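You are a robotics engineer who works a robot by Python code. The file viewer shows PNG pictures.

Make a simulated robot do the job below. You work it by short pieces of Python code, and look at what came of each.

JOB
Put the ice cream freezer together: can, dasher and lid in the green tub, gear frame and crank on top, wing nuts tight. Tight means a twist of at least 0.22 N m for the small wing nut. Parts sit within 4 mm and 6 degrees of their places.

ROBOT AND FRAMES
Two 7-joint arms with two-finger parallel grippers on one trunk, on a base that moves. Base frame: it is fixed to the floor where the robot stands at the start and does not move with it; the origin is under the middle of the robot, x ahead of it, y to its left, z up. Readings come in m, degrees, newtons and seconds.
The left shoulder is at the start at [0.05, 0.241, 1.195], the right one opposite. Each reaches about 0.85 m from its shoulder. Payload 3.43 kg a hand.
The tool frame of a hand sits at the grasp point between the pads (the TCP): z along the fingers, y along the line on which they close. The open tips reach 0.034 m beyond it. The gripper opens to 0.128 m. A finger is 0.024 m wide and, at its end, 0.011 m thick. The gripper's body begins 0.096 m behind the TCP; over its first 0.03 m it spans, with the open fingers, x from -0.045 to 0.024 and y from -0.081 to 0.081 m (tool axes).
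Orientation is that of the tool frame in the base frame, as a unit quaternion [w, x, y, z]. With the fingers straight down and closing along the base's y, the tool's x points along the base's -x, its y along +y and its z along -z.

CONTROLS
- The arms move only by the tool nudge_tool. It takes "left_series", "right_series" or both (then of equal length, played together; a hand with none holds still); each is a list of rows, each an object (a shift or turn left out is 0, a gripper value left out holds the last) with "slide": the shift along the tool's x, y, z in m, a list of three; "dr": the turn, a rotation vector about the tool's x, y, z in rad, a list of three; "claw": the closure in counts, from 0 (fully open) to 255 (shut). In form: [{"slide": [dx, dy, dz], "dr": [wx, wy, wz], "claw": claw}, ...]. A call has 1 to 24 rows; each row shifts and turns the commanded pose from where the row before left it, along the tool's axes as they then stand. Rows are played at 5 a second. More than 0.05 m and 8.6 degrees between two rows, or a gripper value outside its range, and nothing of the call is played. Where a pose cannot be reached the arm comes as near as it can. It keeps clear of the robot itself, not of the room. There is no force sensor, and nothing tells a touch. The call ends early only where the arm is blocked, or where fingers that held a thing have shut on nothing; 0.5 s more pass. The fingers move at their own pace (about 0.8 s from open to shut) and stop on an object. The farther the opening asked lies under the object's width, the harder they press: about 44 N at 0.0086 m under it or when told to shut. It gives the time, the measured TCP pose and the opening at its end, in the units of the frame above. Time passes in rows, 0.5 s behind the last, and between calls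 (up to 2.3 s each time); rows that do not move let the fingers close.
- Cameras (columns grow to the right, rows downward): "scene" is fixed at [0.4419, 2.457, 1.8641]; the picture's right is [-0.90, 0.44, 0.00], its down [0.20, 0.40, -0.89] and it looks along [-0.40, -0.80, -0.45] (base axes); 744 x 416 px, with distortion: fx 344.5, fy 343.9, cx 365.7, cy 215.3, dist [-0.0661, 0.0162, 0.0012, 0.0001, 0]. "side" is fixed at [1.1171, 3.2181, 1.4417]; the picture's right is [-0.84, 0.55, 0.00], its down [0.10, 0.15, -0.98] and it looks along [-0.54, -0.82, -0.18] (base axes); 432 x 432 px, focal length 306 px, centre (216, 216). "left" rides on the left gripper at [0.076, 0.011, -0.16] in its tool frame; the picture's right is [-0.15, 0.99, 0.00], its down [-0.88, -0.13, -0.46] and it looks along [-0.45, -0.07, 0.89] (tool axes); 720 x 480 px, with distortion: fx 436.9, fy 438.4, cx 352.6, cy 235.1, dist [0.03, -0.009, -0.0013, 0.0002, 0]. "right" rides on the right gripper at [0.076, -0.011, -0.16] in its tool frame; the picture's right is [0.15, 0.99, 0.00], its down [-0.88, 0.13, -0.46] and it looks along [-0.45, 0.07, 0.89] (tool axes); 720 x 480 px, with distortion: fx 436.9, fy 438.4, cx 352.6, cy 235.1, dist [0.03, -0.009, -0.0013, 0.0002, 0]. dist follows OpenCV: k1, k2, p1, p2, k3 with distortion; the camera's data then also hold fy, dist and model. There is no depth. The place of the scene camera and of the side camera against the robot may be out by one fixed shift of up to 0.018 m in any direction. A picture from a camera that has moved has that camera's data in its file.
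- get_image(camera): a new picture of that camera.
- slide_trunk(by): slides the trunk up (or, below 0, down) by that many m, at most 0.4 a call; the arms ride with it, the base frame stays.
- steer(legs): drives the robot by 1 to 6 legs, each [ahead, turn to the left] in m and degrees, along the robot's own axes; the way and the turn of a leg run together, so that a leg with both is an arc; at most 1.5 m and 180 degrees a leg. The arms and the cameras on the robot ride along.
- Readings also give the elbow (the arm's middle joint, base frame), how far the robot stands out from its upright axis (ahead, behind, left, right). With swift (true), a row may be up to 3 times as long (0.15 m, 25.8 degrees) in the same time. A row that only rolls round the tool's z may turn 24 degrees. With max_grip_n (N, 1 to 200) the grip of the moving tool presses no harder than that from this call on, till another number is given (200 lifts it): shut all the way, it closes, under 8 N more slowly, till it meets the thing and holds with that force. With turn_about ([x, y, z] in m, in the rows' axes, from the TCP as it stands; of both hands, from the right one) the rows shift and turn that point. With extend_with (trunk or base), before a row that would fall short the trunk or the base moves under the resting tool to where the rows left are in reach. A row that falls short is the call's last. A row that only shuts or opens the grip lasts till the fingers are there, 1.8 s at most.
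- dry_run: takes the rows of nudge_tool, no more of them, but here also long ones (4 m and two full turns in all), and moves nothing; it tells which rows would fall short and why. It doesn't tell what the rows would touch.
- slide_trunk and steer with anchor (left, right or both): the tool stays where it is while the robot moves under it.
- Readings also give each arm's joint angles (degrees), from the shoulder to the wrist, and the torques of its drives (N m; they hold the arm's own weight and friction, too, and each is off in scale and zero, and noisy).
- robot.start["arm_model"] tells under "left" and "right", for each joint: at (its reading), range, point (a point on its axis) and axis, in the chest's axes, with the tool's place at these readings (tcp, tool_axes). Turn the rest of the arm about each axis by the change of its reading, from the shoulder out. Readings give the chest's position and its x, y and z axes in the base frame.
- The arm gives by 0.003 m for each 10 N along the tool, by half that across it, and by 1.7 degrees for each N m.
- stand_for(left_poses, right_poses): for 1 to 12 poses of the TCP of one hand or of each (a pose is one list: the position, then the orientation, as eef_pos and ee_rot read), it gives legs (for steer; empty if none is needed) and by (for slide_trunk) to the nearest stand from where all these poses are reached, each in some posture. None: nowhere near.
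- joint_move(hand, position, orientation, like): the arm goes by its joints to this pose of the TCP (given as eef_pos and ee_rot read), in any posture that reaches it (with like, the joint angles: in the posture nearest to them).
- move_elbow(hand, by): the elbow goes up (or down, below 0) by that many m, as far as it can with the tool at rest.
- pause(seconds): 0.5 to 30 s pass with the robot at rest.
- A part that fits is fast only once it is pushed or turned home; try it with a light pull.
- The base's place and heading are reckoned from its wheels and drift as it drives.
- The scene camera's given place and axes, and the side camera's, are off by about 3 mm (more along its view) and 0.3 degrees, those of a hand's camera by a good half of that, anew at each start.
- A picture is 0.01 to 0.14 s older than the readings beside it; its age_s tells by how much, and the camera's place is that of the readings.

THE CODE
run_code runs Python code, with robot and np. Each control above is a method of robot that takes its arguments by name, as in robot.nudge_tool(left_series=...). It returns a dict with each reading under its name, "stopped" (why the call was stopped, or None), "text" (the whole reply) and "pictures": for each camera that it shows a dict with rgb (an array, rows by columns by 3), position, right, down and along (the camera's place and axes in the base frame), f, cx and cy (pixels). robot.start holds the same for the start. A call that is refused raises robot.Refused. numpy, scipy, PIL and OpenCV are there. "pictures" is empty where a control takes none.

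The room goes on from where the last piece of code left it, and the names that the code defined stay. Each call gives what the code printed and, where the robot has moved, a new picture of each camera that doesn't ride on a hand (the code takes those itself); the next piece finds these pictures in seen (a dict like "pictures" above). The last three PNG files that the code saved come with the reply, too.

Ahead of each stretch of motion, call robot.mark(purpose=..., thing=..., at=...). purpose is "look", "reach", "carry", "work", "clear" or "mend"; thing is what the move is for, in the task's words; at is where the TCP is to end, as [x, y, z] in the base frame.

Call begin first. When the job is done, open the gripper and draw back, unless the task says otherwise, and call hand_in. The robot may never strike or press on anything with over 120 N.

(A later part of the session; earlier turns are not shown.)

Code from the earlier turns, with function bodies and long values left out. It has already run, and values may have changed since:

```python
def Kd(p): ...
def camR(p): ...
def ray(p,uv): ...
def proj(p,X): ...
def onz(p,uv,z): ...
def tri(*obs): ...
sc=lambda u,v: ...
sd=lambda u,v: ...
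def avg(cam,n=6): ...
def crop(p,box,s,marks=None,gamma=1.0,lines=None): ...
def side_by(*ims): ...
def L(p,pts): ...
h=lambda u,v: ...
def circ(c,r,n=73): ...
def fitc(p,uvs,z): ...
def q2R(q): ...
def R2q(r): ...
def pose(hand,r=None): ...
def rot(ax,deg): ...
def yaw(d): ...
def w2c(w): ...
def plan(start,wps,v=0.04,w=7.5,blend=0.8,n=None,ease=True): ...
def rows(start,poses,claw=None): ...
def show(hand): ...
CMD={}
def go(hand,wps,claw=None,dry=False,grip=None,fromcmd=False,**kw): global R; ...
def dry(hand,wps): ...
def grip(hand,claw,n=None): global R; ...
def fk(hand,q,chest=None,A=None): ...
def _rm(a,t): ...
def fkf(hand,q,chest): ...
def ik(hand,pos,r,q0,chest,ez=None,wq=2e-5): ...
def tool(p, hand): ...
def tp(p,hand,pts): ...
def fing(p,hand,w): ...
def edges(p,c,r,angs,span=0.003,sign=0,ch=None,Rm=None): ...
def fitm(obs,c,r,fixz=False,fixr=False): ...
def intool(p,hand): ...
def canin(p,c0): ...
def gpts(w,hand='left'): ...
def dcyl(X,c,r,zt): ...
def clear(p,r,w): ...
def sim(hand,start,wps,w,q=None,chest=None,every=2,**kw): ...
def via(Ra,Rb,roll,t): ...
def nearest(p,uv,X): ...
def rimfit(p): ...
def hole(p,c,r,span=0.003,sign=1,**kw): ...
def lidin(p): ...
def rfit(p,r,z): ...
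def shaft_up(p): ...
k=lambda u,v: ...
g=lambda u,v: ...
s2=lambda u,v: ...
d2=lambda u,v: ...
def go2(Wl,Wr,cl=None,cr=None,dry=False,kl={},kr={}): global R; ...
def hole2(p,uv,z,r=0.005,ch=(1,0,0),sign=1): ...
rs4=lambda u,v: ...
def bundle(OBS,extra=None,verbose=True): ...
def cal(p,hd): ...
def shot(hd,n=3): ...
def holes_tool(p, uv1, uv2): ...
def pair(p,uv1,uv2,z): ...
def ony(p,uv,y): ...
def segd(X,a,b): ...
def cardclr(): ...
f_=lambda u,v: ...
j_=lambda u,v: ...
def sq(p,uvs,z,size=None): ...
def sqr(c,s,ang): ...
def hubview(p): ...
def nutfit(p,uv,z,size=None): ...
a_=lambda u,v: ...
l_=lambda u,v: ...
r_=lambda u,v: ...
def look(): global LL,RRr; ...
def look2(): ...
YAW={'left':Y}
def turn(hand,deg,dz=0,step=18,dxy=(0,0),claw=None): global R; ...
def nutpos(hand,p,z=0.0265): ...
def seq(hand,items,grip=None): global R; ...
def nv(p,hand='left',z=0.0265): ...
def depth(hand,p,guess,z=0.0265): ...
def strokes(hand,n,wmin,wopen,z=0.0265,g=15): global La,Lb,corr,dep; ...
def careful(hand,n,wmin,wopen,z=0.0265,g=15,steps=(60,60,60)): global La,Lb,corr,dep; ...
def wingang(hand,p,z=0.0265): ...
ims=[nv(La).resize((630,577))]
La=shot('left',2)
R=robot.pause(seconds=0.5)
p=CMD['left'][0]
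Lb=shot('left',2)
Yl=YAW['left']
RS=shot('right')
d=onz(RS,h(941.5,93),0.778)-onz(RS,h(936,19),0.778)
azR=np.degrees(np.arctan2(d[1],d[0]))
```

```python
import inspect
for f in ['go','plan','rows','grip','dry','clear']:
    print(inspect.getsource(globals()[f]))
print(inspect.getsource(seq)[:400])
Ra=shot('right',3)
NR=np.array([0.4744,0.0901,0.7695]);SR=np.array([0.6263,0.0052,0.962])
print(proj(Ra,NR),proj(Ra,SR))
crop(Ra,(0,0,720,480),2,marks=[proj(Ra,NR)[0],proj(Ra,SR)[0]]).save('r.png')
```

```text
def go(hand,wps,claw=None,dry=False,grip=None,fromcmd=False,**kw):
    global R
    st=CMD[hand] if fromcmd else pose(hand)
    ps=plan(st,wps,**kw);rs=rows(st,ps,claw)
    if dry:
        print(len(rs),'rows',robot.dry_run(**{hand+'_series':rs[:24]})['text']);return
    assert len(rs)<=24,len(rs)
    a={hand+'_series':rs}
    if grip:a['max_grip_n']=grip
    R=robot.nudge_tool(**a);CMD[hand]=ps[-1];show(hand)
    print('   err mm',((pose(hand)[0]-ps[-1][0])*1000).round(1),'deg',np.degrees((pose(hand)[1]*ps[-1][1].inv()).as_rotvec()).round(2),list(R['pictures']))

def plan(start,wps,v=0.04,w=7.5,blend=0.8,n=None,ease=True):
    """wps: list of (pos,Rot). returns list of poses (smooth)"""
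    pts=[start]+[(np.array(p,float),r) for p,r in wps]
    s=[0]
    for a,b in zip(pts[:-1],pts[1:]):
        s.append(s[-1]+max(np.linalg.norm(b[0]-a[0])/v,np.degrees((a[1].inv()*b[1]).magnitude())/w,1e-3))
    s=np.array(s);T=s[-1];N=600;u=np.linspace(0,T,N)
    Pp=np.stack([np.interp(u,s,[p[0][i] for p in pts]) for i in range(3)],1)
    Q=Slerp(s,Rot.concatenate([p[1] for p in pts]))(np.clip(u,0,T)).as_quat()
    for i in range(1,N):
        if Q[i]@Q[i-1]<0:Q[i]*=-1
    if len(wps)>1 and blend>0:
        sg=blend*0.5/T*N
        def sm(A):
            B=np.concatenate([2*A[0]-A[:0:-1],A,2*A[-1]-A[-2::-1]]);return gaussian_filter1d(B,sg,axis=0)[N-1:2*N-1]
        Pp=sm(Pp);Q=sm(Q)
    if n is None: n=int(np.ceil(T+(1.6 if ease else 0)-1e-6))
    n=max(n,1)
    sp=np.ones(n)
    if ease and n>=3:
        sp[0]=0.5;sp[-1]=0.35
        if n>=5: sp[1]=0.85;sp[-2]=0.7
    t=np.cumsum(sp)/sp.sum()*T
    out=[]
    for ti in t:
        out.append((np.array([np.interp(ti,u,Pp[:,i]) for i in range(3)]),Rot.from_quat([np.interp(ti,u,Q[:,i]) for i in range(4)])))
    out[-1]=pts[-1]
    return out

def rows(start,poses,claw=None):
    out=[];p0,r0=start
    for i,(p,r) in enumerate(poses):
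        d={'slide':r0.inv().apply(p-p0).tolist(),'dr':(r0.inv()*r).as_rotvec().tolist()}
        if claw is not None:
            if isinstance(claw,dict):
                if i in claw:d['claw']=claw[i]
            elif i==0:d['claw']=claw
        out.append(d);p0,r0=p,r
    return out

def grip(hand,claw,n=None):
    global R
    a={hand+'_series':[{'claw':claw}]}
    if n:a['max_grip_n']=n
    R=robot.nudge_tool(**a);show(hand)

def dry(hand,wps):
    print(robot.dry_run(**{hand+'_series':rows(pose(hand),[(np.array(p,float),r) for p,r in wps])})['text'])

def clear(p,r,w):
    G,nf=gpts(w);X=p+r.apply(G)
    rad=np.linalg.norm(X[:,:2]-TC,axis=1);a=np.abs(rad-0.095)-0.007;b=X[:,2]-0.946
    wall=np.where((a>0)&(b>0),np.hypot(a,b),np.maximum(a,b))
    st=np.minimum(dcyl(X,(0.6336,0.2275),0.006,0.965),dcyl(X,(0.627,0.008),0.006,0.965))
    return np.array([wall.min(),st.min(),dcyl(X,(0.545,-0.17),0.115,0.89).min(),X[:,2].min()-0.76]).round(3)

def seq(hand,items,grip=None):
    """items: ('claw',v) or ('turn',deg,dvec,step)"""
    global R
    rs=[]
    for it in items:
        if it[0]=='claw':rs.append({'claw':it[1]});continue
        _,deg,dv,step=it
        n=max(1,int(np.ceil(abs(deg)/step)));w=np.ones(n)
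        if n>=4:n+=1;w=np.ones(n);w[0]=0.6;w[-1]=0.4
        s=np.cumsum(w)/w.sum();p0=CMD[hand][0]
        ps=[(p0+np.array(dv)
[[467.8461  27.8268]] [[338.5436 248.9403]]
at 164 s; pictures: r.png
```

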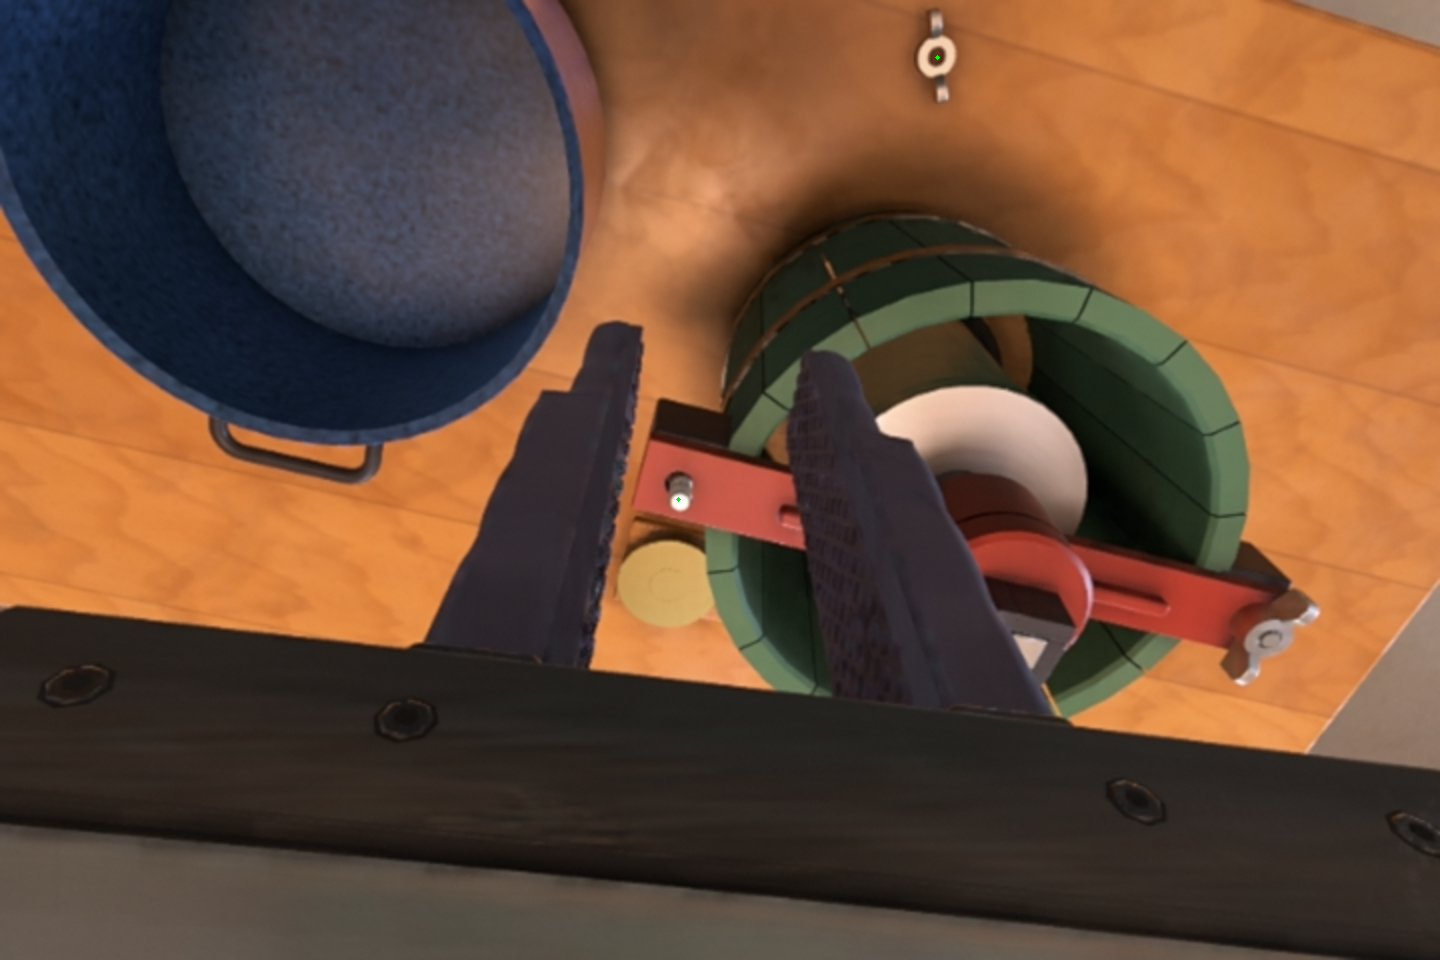

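```python
wps=[((0.50,0.05,1.01),yaw(16)),((0.4744,0.09,0.92),yaw(25)),((0.4744,0.09,0.835),yaw(25))]
e,q=sim('right',CMD['right'],wps,0.036,every=1)
sim('right',e,[((0.4744,0.09,0.796),yaw(25))],0.036,q=q,every=1)
go('right',wps+[((0.4744,0.09,0.796),yaw(25))],fromcmd=True,dry=True)
```

```text
0 [0.544 0.01  1.058] [100.  12. -80. 113. -76.  97. -84.] 0.0 elb [ 0.59 -0.28  1.25] clr [0.078 0.087 0.139 0.264]
1 [0.525 0.027 1.038] [ 99.   8. -82. 114. -78.  95. -84.] 0.0 elb [ 0.6  -0.26  1.24] clr [0.059 0.088 0.125 0.244]
2 [0.505 0.046 1.013] [ 97.   3. -85. 115. -82.  92. -83.] 0.0 elb [ 0.6  -0.24  1.23] clr [0.042 0.099 0.116 0.219]
3 [0.492 0.063 0.981] [ 94.  -1. -88. 114. -86.  90. -84.] 0.0 elb [ 0.6  -0.22  1.22] clr [0.035 0.11  0.11  0.187]
4 [0.482 0.078 0.948] [ 91.  -4. -93. 112. -90.  87. -86.] 0.0 elb [ 0.6 -0.2  1.2] clr [0.037 0.104 0.113 0.154]
5 [0.475 0.089 0.913] [ 88.  -7. -97. 110. -94.  84. -87.] 0.0 elb [ 0.6  -0.19  1.18] clr [0.036 0.087 0.121 0.119]
6 [0.474 0.09  0.875] [  85.   -7. -102.  109.  -99.   81.  -88.] 0.0 elb [ 0.59 -0.18  1.16] clr [0.026 0.077 0.107 0.081]
7 [0.474 0.09  0.848] [  82.   -8. -106.  107. -102.   79.  -88.] 0.0 elb [ 0.59 -0.18  1.15] clr [0.007 0.076 0.089 0.054]
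8 [0.474 0.09  0.835] [  81.   -8. -107.  106. -103.   77.  -88.] 0.0 elb [ 0.59 -0.18  1.14] clr [0.007 0.076 0.082 0.041]
0 [0.474 0.09  0.824] [  80.   -8. -108.  105. -105.   77.  -88.] 0.0 elb [ 0.59 -0.18  1.14] clr [0.007 0.076 0.077 0.03 ]
1 [0.474 0.09  0.803] [  78.   -9. -111.  103. -107.   75.  -89.] 0.0 elb [ 0.59 -0.18  1.12] clr [0.007 0.076 0.071 0.009]
2 [0.474 0.09  0.796] [  77.   -9. -112.  103. -107.   74.  -89.] 0.0 elb [ 0.58 -0.18  1.12] clr [0.007 0.076 0.071 0.002]
10 rows every row is in reach
at 164 s; pictures: scene, side
```

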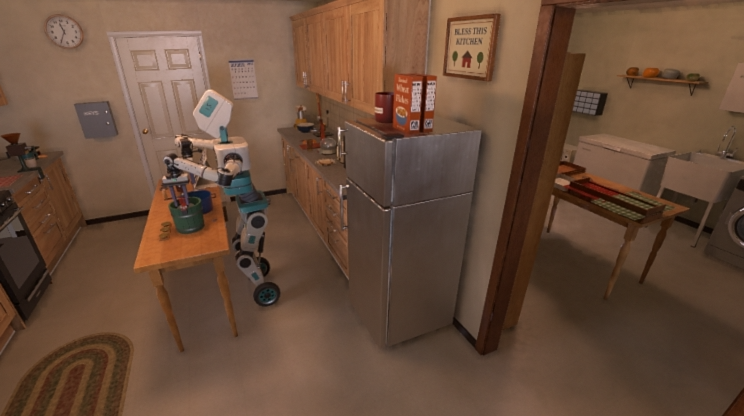

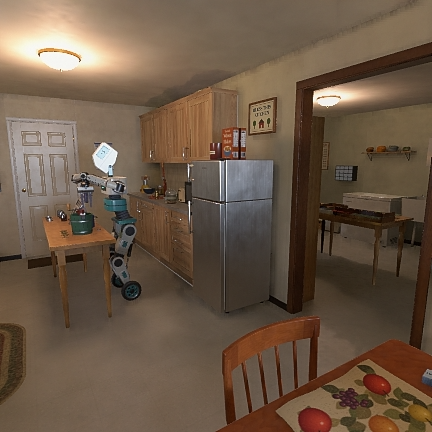

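```python
robot.mark(purpose='reach',thing='right wing nut',at=[0.4744,0.09,0.797])
go('right',[((0.497,0.052,1.01),yaw(15)),((0.4744,0.09,0.93),yaw(22)),((0.4744,0.09,0.856),yaw(22))],fromcmd=True)
Rb=shot('right',3);Lb_=shot('left',2)
print(tool(Rb,'right')[0])
print(nutfit(Rb,proj(Rb,NR)[0],0.7695))
crop(Rb,(0,0,720,480),2,marks=[proj(Rb,NR)[0]]).save('r.png');crop(Lb_,(0,0,720,480),2,gamma=.8).save('l.png')
```

```text
right t 166.2 pos [0.4743 0.0894 0.8571] rv(from down) [-0.12  0.   22.01] w 0.0356 stop None
   q [83.2, -7.9, -104.1, 107.2, -100.4, 79.7, -85.1] tau [10.62, -0.24, 6.45, 1.49, -0.03, -0.04, 0.09] elb [0.5904, -0.1833, 1.1477] chest [0.2373, -0.002, 1.1909]
   err mm [-0.1 -0.6  1.1] deg [-0.11 -0.02  0.01] []
[0.4736 0.0909 0.8544]
(array([0.4729, 0.0909, 0.7695, 0.0041]), array([0.4729, 0.0908, 0.7695, 0.0085]))
at 166 s; pictures: scene, side, r.png, l.png
```

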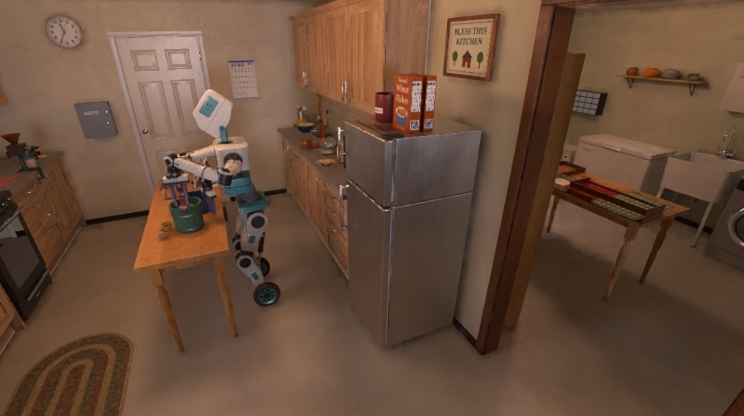

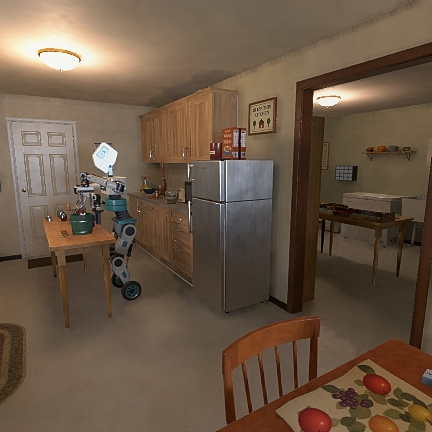

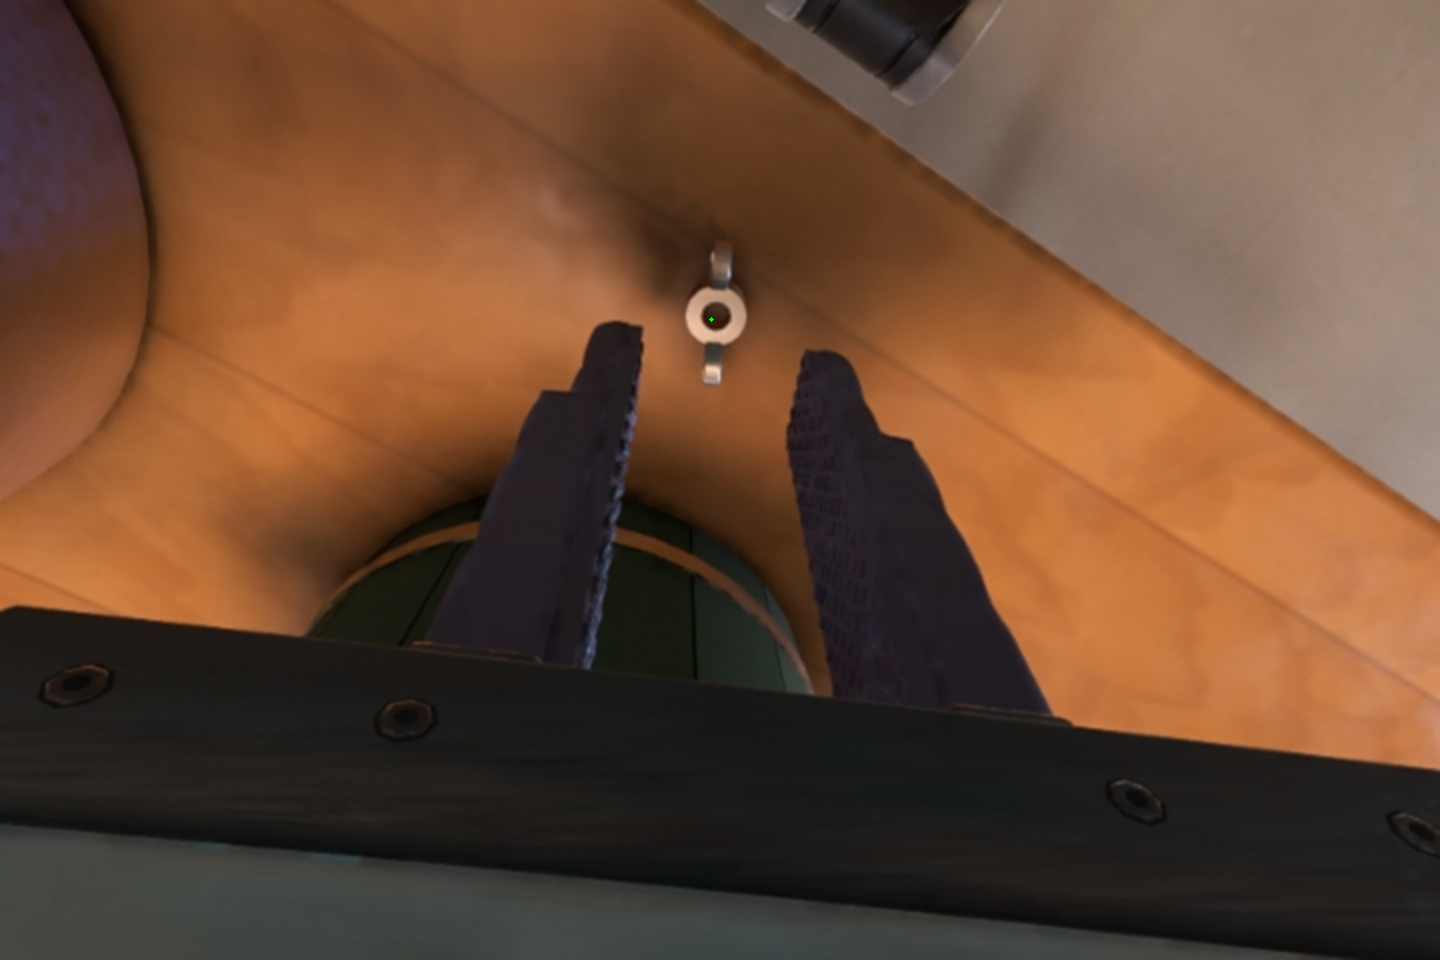

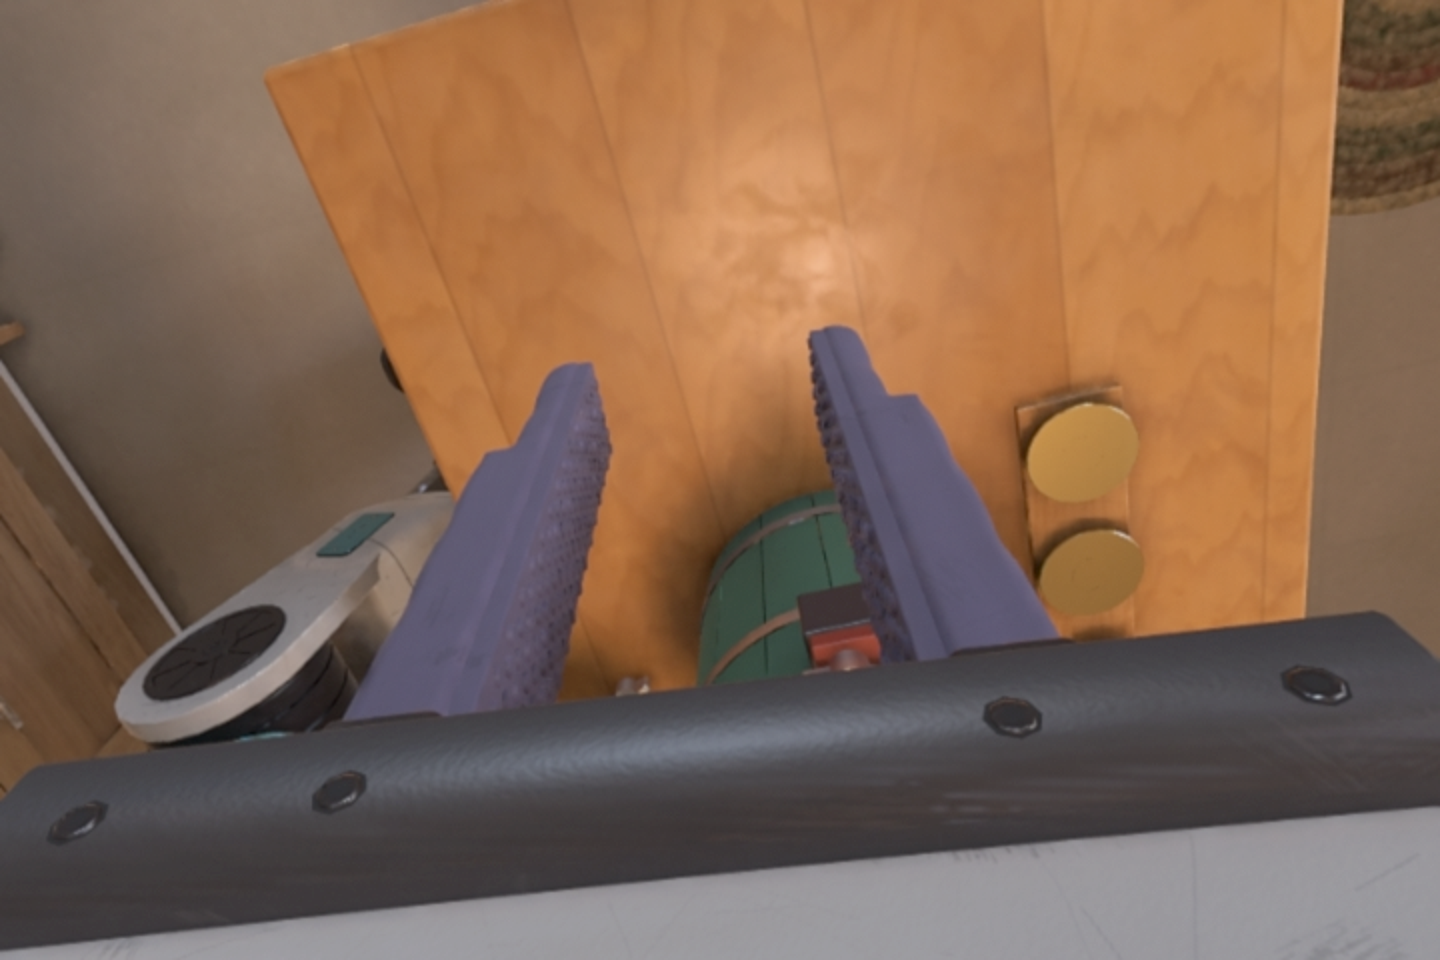

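```python
ca=nutfit(Ra,proj(Ra,NR)[0],0.7695);cb=nutfit(Rb,proj(Rb,NR)[0],0.7695)
print(ca,tri((Ra,proj(Ra,ca[1][:3])[0]),(Rb,proj(Rb,cb[1][:3])[0])))
go('right',[((0.4738,0.0902,0.802),yaw(23))],fromcmd=True,v=0.012,dry=True)
go('right',[((0.4738,0.0902,0.802),yaw(23))],fromcmd=True,v=0.012)
Rc=shot('right',3);print(tool(Rc,'right')[0])
cc=nutfit(Rc,proj(Rc,cb[1][:3])[0],0.7695);print(cc)
print(tri((Ra,proj(Ra,ca[1][:3])[0]),(Rb,proj(Rb,cb[1][:3])[0]),(Rc,proj(Rc,cc[1][:3])[0])),tri((Rb,proj(Rb,cb[1][:3])[0]),(Rc,proj(Rc,cc[1][:3])[0])))
T=intool(Rc,'right')
crop(Rc,(250,100,470,290),5,gamma=.8,lines=[proj(T,circ((0,0,0.031),0.0086))]+fing(Rc,'right',0.0356)).save('r.png')
```

```text
(array([0.4744, 0.0902, 0.7695, 0.004 ]), array([0.4744, 0.0902, 0.7695, 0.0086])) (array([0.4743, 0.0916, 0.7639]), [array([0.1, 0.1]), array([-0.1, -0.1])])
7 rows every row is in reach
right t 167.9 pos [0.4732 0.089  0.8007] rv(from down) [ 0.23 -0.23 22.84] w 0.0356 stop None
   q [78.1, -8.6, -110.9, 103.4, -106.6, 74.5, -86.5] tau [10.29, -0.92, 6.2, 1.81, -0.02, -0.04, 0.04] elb [0.5848, -0.1773, 1.124] chest [0.2373, -0.002, 1.1909]
   err mm [-0.6 -1.2 -1.3] deg [ 0.27 -0.18 -0.16] []
[0.4733 0.0896 0.7985]
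(array([0.4728, 0.0898, 0.7695, 0.0041]), array([0.4728, 0.0899, 0.7695, 0.0084]))
(array([0.4743, 0.0914, 0.7645]), [array([-0.,  0.]), array([-0.6, -0.1]), array([0.8, 0.1])]) (array([0.4749, 0.0917, 0.7625]), [array([-0.6,  0.1]), array([ 0.7, -0.1])])
at 168 s; pictures: scene, side, r.png
```

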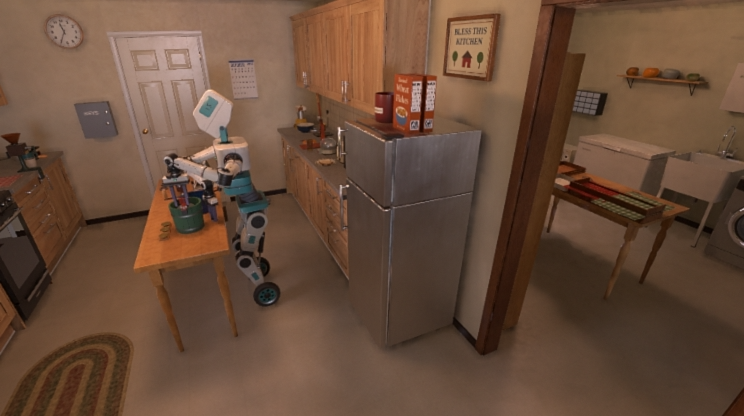

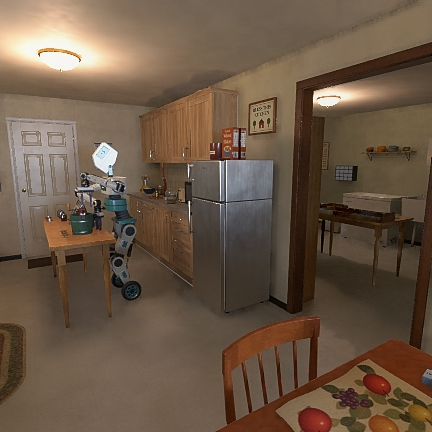

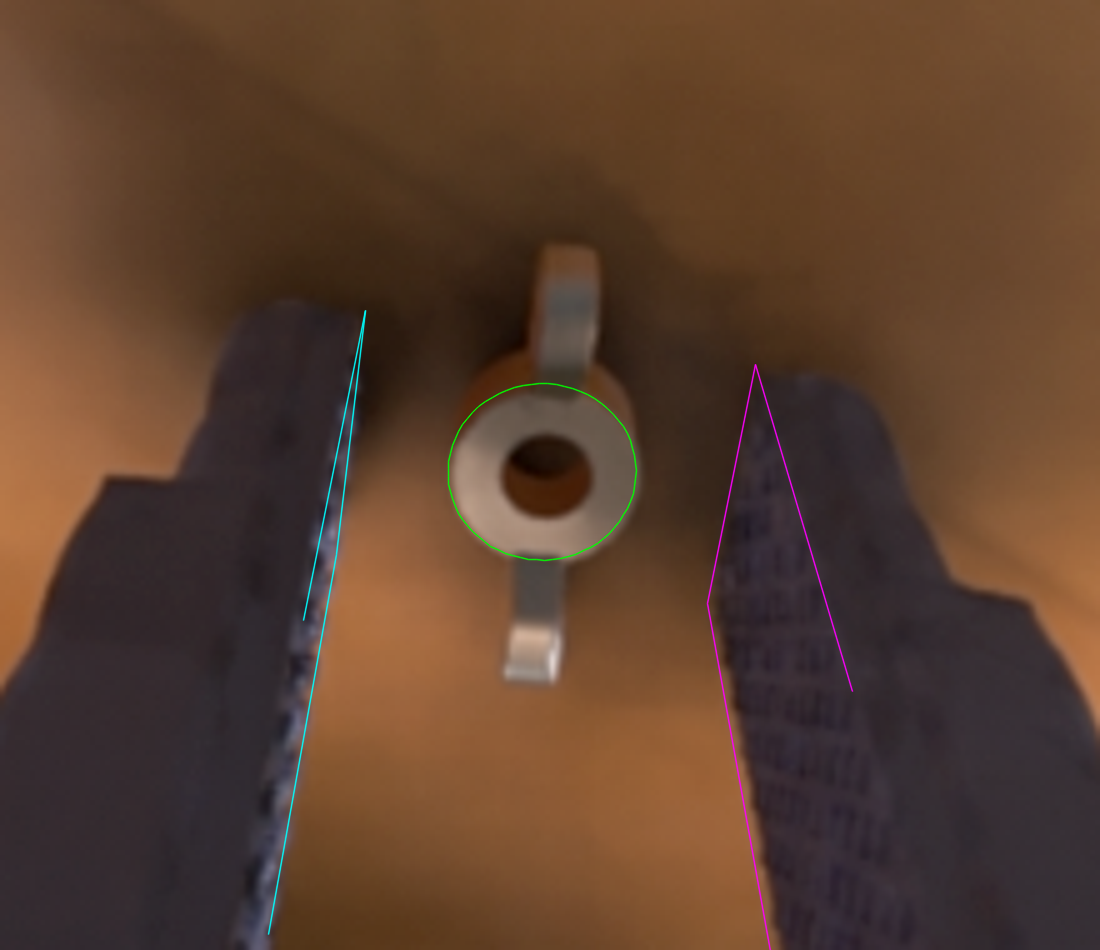

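```python
c,s=nutpos('right',Rc,0.0335);print(c,s)
d=CMD['right'][1].apply([c[0]+0.0004,c[1],0]);print(d)
tgt=CMD['right'][0]+d+[0,0,-0.007]
go('right',[(tgt,yaw(24))],fromcmd=True,n=2)
Rd=shot('right',3);print(tool(Rd,'right')[0])
T=intool(Rd,'right')
for z in (0.0245,0.0265,0.0285):
    c,s=nutpos('right',Rd,z)
    e=edges(T,c[:3],0.0086,[a for a in range(0,360,6) if min(abs(a),abs(a-180),abs(a-360))>24],span=0.0012,sign=-1,ch=(0,1,1));print(z,c,fitm([(T,e)],c[:3],0.0086,fixz=True))
crop(Rd,(250,100,470,290),5,gamma=.8,lines=[proj(T,circ((0,0,0.0265),0.0086))]+fing(Rd,'right',0.0356)).save('r.png')
```

```text
[-0.0014  0.0008  0.0335] 0.0004
[0.0006 0.0011 0.    ]
right t 168.7 pos [0.4732 0.0919 0.7943] rv(from down) [ 0.23  0.   24.01] w 0.0356 stop None
   q [77.5, -9.2, -111.6, 102.2, -107.0, 73.9, -88.0] tau [10.84, -1.79, 6.25, 1.78, 0.06, 0.08, 0.01] elb [0.5809, -0.1755, 1.1196] chest [0.2373, -0.002, 1.1909]
   err mm [-1.2  0.6 -0.7] deg [0.22 0.05 0.01] []
[0.4724 0.0925 0.7933]
0.0245 [ 0.0008 -0.0022  0.0245] (array([ 0.0008, -0.0023,  0.0245,  0.0085]), np.float64(0.00016))
0.0265 [-0.     -0.0021  0.0265] (array([-0.    , -0.0021,  0.0265,  0.0086]), np.float64(0.00016))
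0.0285 [-0.0008 -0.002   0.0285] (array([-0.0008, -0.002 ,  0.0285,  0.0087]), np.float64(0.00016))
at 169 s; pictures: scene, side, r.png
```

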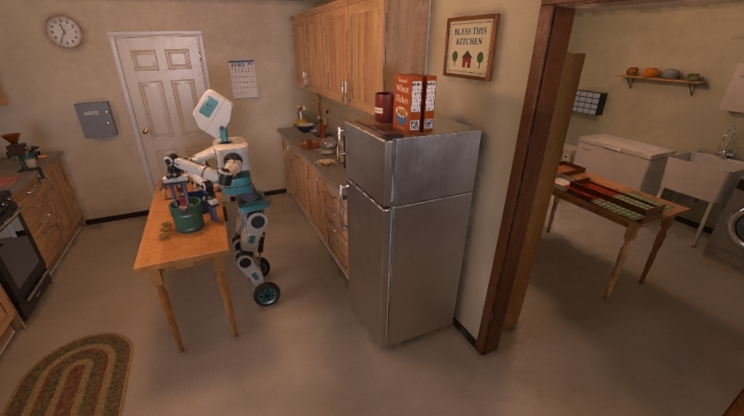

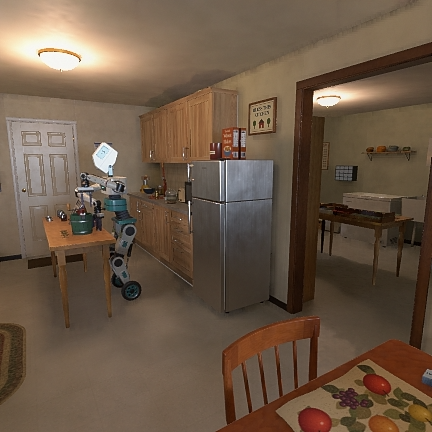

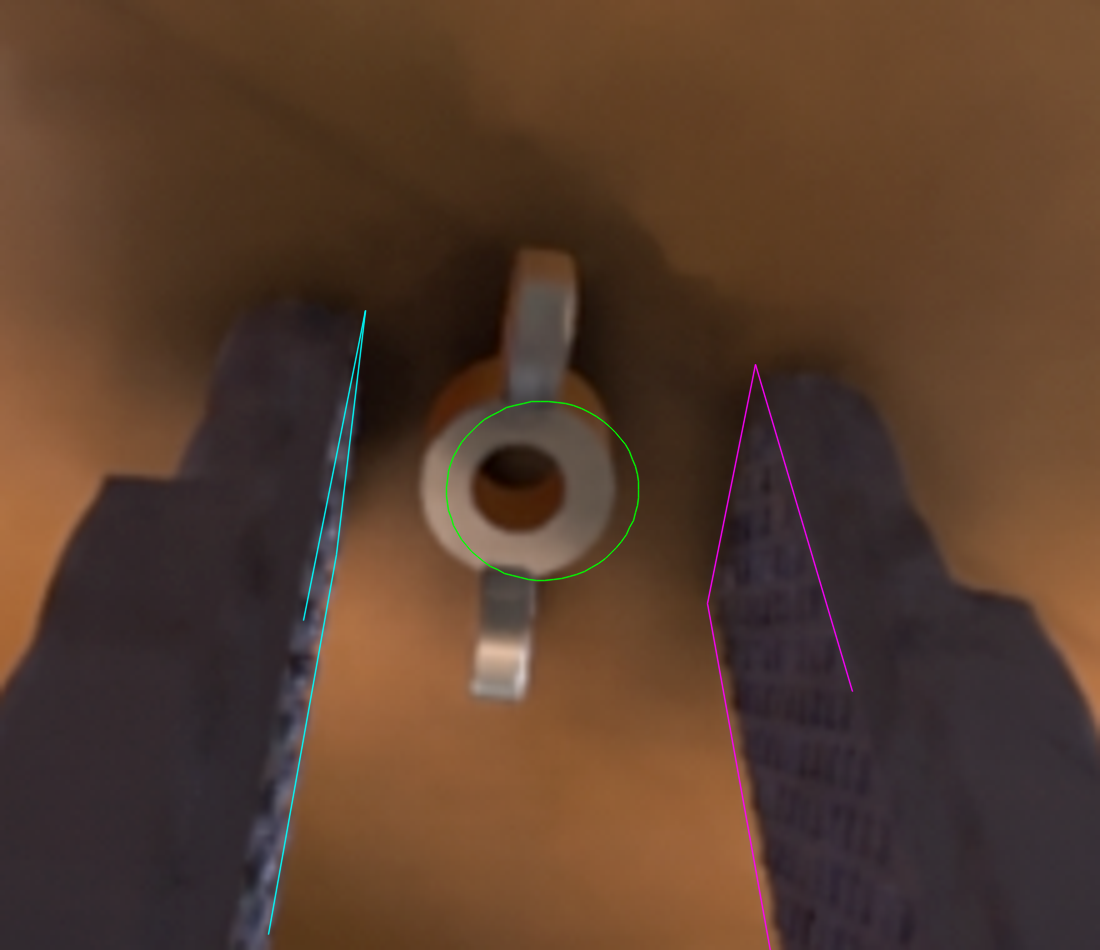

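```python
grip('right',255,30)
Re=shot('right',3);T=intool(Re,'right')
def hole(p,hand='right',z=0.0265,c0=(0,0)):
    T=intool(p,hand);c=np.array([*c0,z])
    for sp in (0.002,0.001):
        e=edges(T,c[:3],0.0042,range(0,360,10),span=sp,sign=1,ch=(0,1,1));c,s=fitm([(T,e)],c[:3],0.0042,fixz=True)
    return c,s
print(nutpos('right',Re),hole(Re))
crop(Re,(250,100,470,290),5,gamma=.7,lines=[proj(T,circ((0,0,0.0265),0.0086))]).save('r.png')
```

```text
right t 170.0 pos [0.4738 0.0915 0.7941] rv(from down) [ 0.23  0.   24.01] w 0.0158 stop None
   q [77.5, -9.1, -111.6, 102.2, -106.9, 73.8, -88.2] tau [10.19, -1.37, 6.13, 1.74, 0.04, 0.02, 0.03] elb [0.5852, -0.1776, 1.1186] chest [0.2373, -0.002, 1.1909]
(array([0.001 , 0.0005, 0.0265]), np.float64(0.00046)) (array([0.0007, 0.0003, 0.0265, 0.0043]), np.float64(4e-05))
at 170 s; pictures: scene, side, r.png
```

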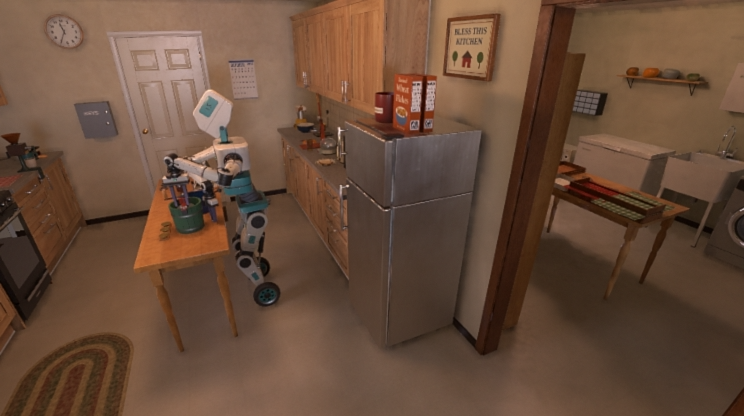

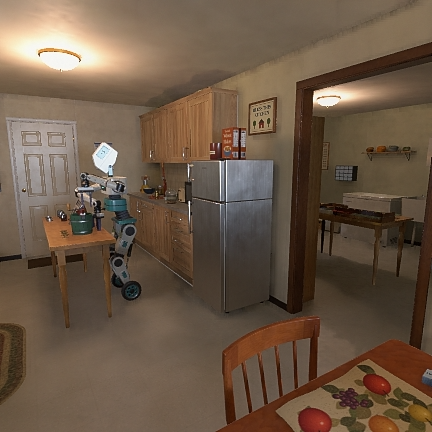

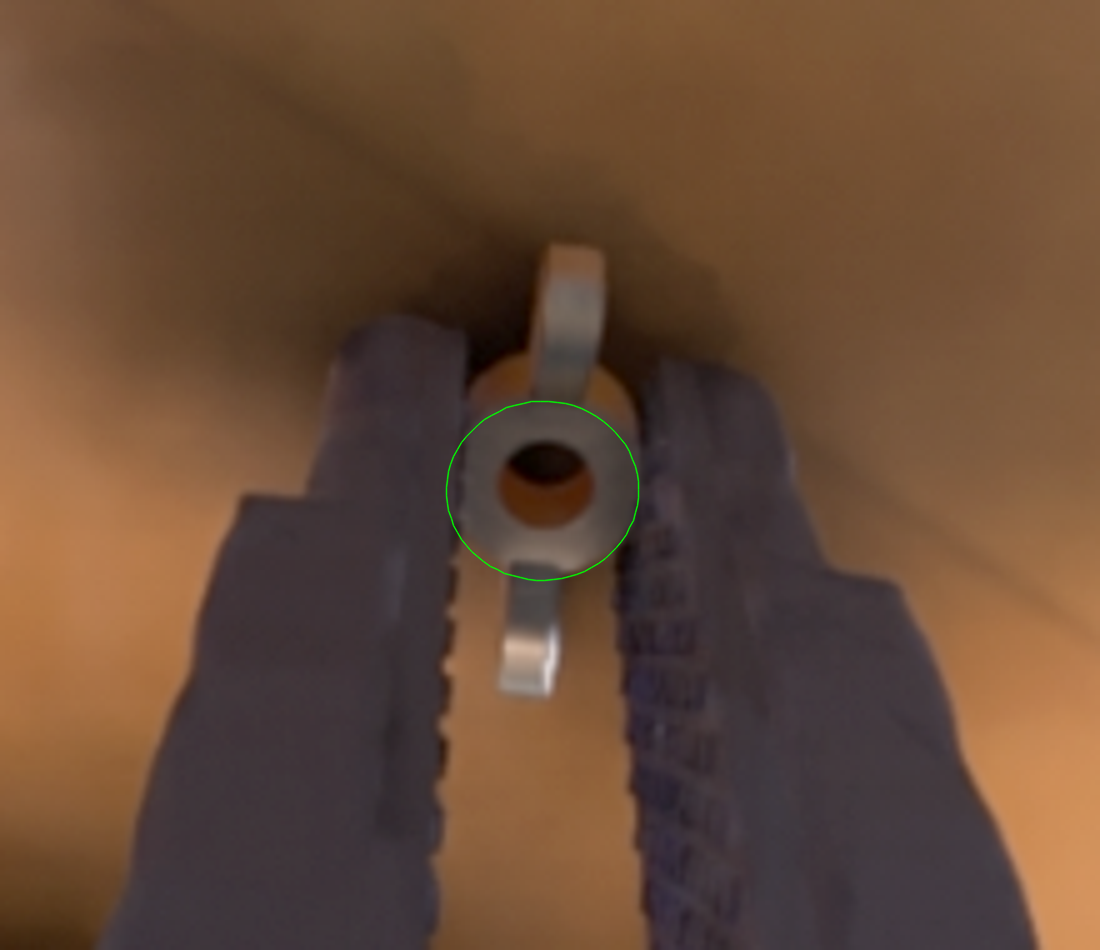

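```python
for Y in (60,70,80):
    off=yaw(Y).apply([-0.011,0,0]);pre=np.array([0.6263,0.0052,1.008])+off
    wps=[((0.4744,0.091,0.87),yaw(24)),((0.48,0.085,0.97),yaw(32)),((0.53,0.035,1.03),yaw(Y-15)),(pre+[-0.02,-0.003,0.02],yaw(Y)),(pre,yaw(Y))]
    e,q=sim('right',CMD['right'],wps,0.016,every=3 if Y!=70 else 1)
    print(Y,robot.dry_run(right_series=rows(CMD['right'],[(np.array(p),r) for p,r in wps]+[(pre-[0,0,0.018],yaw(Y-a)) for a in (0,60,120,180,240,270,300,320,335)]))['text'])
```

```text
0 [0.474 0.091 0.813] [  79.   -9. -110.  104. -105.   75.  -87.] 0.0 elb [ 0.59 -0.18  1.13] clr [0.007 0.077 0.075 0.019]
3 [0.477 0.088 0.918] [ 89.  -7. -97. 110. -94.  84. -91.] 0.0 elb [ 0.6  -0.19  1.19] clr [0.034 0.087 0.13  0.124]
6 [0.511 0.054 1.007] [  96.    2.  -85.  113.  -83.   92. -109.] 0.0 elb [ 0.6  -0.23  1.23] clr [0.033 0.097 0.122 0.213]
9 [0.601 0.015 1.026] [  95.   11.  -83.  103.  -83.   96. -145.] 0.0 elb [ 0.6  -0.28  1.23] clr [0.046 0.028 0.12  0.232]
11 [0.632 0.015 1.008] [  94.   11.  -85.   98.  -86.   95. -153.] 0.0 elb [ 0.6  -0.28  1.22] clr [0.028 0.009 0.114 0.214]
60 every row is in reach
0 [0.474 0.091 0.815] [  79.   -9. -110.  104. -105.   75.  -87.] 0.0 elb [ 0.59 -0.18  1.13] clr [0.007 0.077 0.075 0.021]
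1 [0.474 0.091 0.848] [  82.   -8. -106.  107. -102.   78.  -87.] 0.0 elb [ 0.59 -0.18  1.15] clr [0.007 0.077 0.09  0.054]
2 [0.475 0.09  0.887] [  86.   -7. -101.  109.  -97.   82.  -88.] 0.0 elb [ 0.59 -0.18  1.17] clr [0.034 0.077 0.117 0.093]
3 [0.478 0.088 0.927] [ 90.  -6. -96. 111. -92.  85. -91.] 0.0 elb [ 0.6  -0.19  1.19] clr [0.034 0.092 0.13  0.133]
4 [0.481 0.084 0.964] [ 93.  -5. -91. 111. -88.  88. -96.] 0.0 elb [ 0.6  -0.19  1.21] clr [0.033 0.115 0.131 0.17 ]
5 [0.494 0.071 0.987] [  94.   -2.  -88.  112.  -85.   90. -105.] 0.0 elb [ 0.6  -0.21  1.22] clr [0.026 0.117 0.126 0.193]
6 [0.51  0.055 1.007] [  96.    2.  -85.  113.  -83.   93. -115.] 0.0 elb [ 0.6  -0.23  1.23] clr [0.031 0.098 0.122 0.213]
7 [0.528 0.039 1.024] [  96.    6.  -83.  112.  -81.   95. -126.] 0.0 elb [ 0.6  -0.25  1.23] clr [0.046 0.08  0.124 0.23 ]
8 [0.56  0.027 1.029] [  96.    9.  -82.  109.  -82.   96. -140.] 0.0 elb [ 0.6  -0.27  1.23] clr [0.049 0.052 0.123 0.235]
9 [0.597 0.017 1.027] [  95.   11.  -83.  104.  -83.   97. -154.] 0.0 elb [ 0.6  -0.28  1.23] clr [0.047 0.029 0.122 0.233]
10 [0.62  0.015 1.017] [  94.   11.  -84.  100.  -85.   96. -160.] 0.0 elb [ 0.6  -0.28  1.22] clr [0.037 0.018 0.117 0.223]
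11 [0.63  0.016 1.008] [  93.   11.  -85.   98.  -86.   95. -162.] 0.0 elb [ 0.6  -0.28  1.21] clr [0.028 0.009 0.114 0.214]
70 every row is in reach
0 [0.474 0.091 0.814] [  79.   -9. -110.  104. -105.   75.  -87.] 0.0 elb [ 0.59 -0.18  1.13] clr [0.007 0.077 0.075 0.02 ]
3 [0.477 0.088 0.919] [ 89.  -6. -97. 110. -93.  84. -91.] 0.0 elb [ 0.6  -0.19  1.19] clr [0.034 0.088 0.13  0.125]
6 [0.497 0.068 0.991] [  95.   -1.  -87.  112.  -85.   91. -110.] 0.0 elb [ 0.6  -0.22  1.22] clr [0.025 0.113 0.124 0.197]
9 [0.532 0.036 1.027] [  96.    6.  -82.  112.  -81.   96. -138.] 0.0 elb [ 0.6  -0.26  1.23] clr [0.048 0.078 0.126 0.233]
12 [0.619 0.015 1.016] [  94.   11.  -84.  101.  -85.   96. -170.] 0.0 elb [ 0.6  -0.28  1.22] clr [0.036 0.017 0.115 0.222]
13 [0.628 0.016 1.008] [  89.   11.  -80.   99.  -90.  100. -171.] 0.0024 elb [ 0.6  -0.28  1.19] clr [0.028 0.009 0.111 0.214]
80 every row is in reach
at 170 s; pictures: scene, side
```

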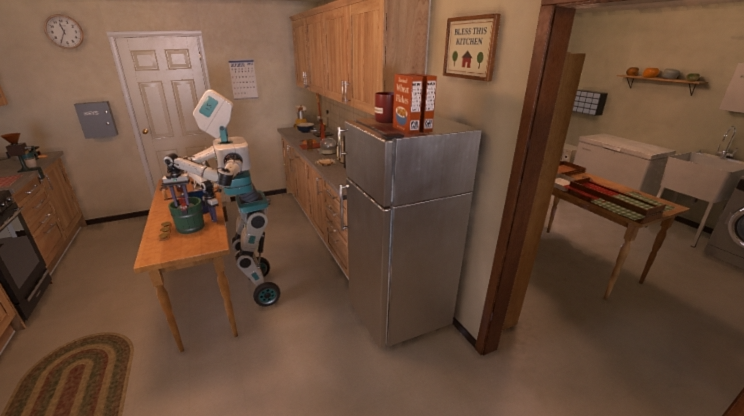

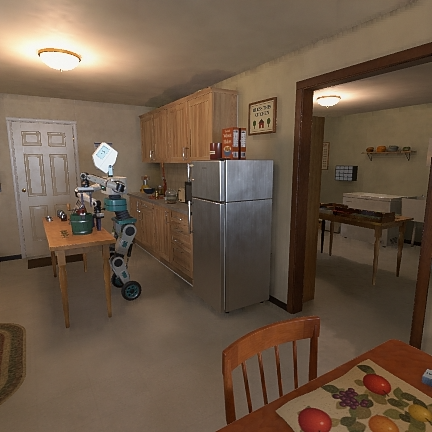

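```python
Y=68;YAW['right']=Y
robot.mark(purpose='carry',thing='right wing nut',at=[0.6263,0.0052,0.993])
pre=np.array([0.6263-0.007,0.0052+0.017,1.011])
wps=[((0.474,0.0912,0.87),yaw(24)),((0.479,0.086,0.97),yaw(32)),((0.53,0.045,1.03),yaw(Y-15)),(pre+[-0.025,0.004,0.014],yaw(Y)),(pre,yaw(Y))]
go('right',wps,fromcmd=True,v=0.032)
Rf=shot('right',3);T=intool(Rf,'right');print(tool(Rf,'right')[0],hole(Rf))
crop(Rf,(250,100,470,290),5,gamma=.7,marks=proj(Rf,SR),lines=[proj(T,circ((0,0,0.0265),0.0086))]).save('r.png')
crop(Rf,(0,0,720,480),2,gamma=.8).save('r2.png')
```

```text
right t 173.2 pos [0.6172 0.0216 1.0105] rv(from down) [ 0.49  0.12 67.98] w 0.0158 stop None
   q [93.9, 10.0, -84.1, 98.9, -85.0, 95.6, -158.7] tau [14.11, 0.05, 6.58, 0.13, 0.0, 0.04, 0.08] elb [0.5947, -0.278, 1.2165] chest [0.2372, -0.0019, 1.1909]
   err mm [-2.1 -0.6 -0.5] deg [ 0.32  0.35 -0.02] []
[0.6179 0.0218 1.01  ] (array([0.0007, 0.0002, 0.0265, 0.0043]), np.float64(3e-05))
at 173 s; pictures: scene, side, r.png, r2.png
```

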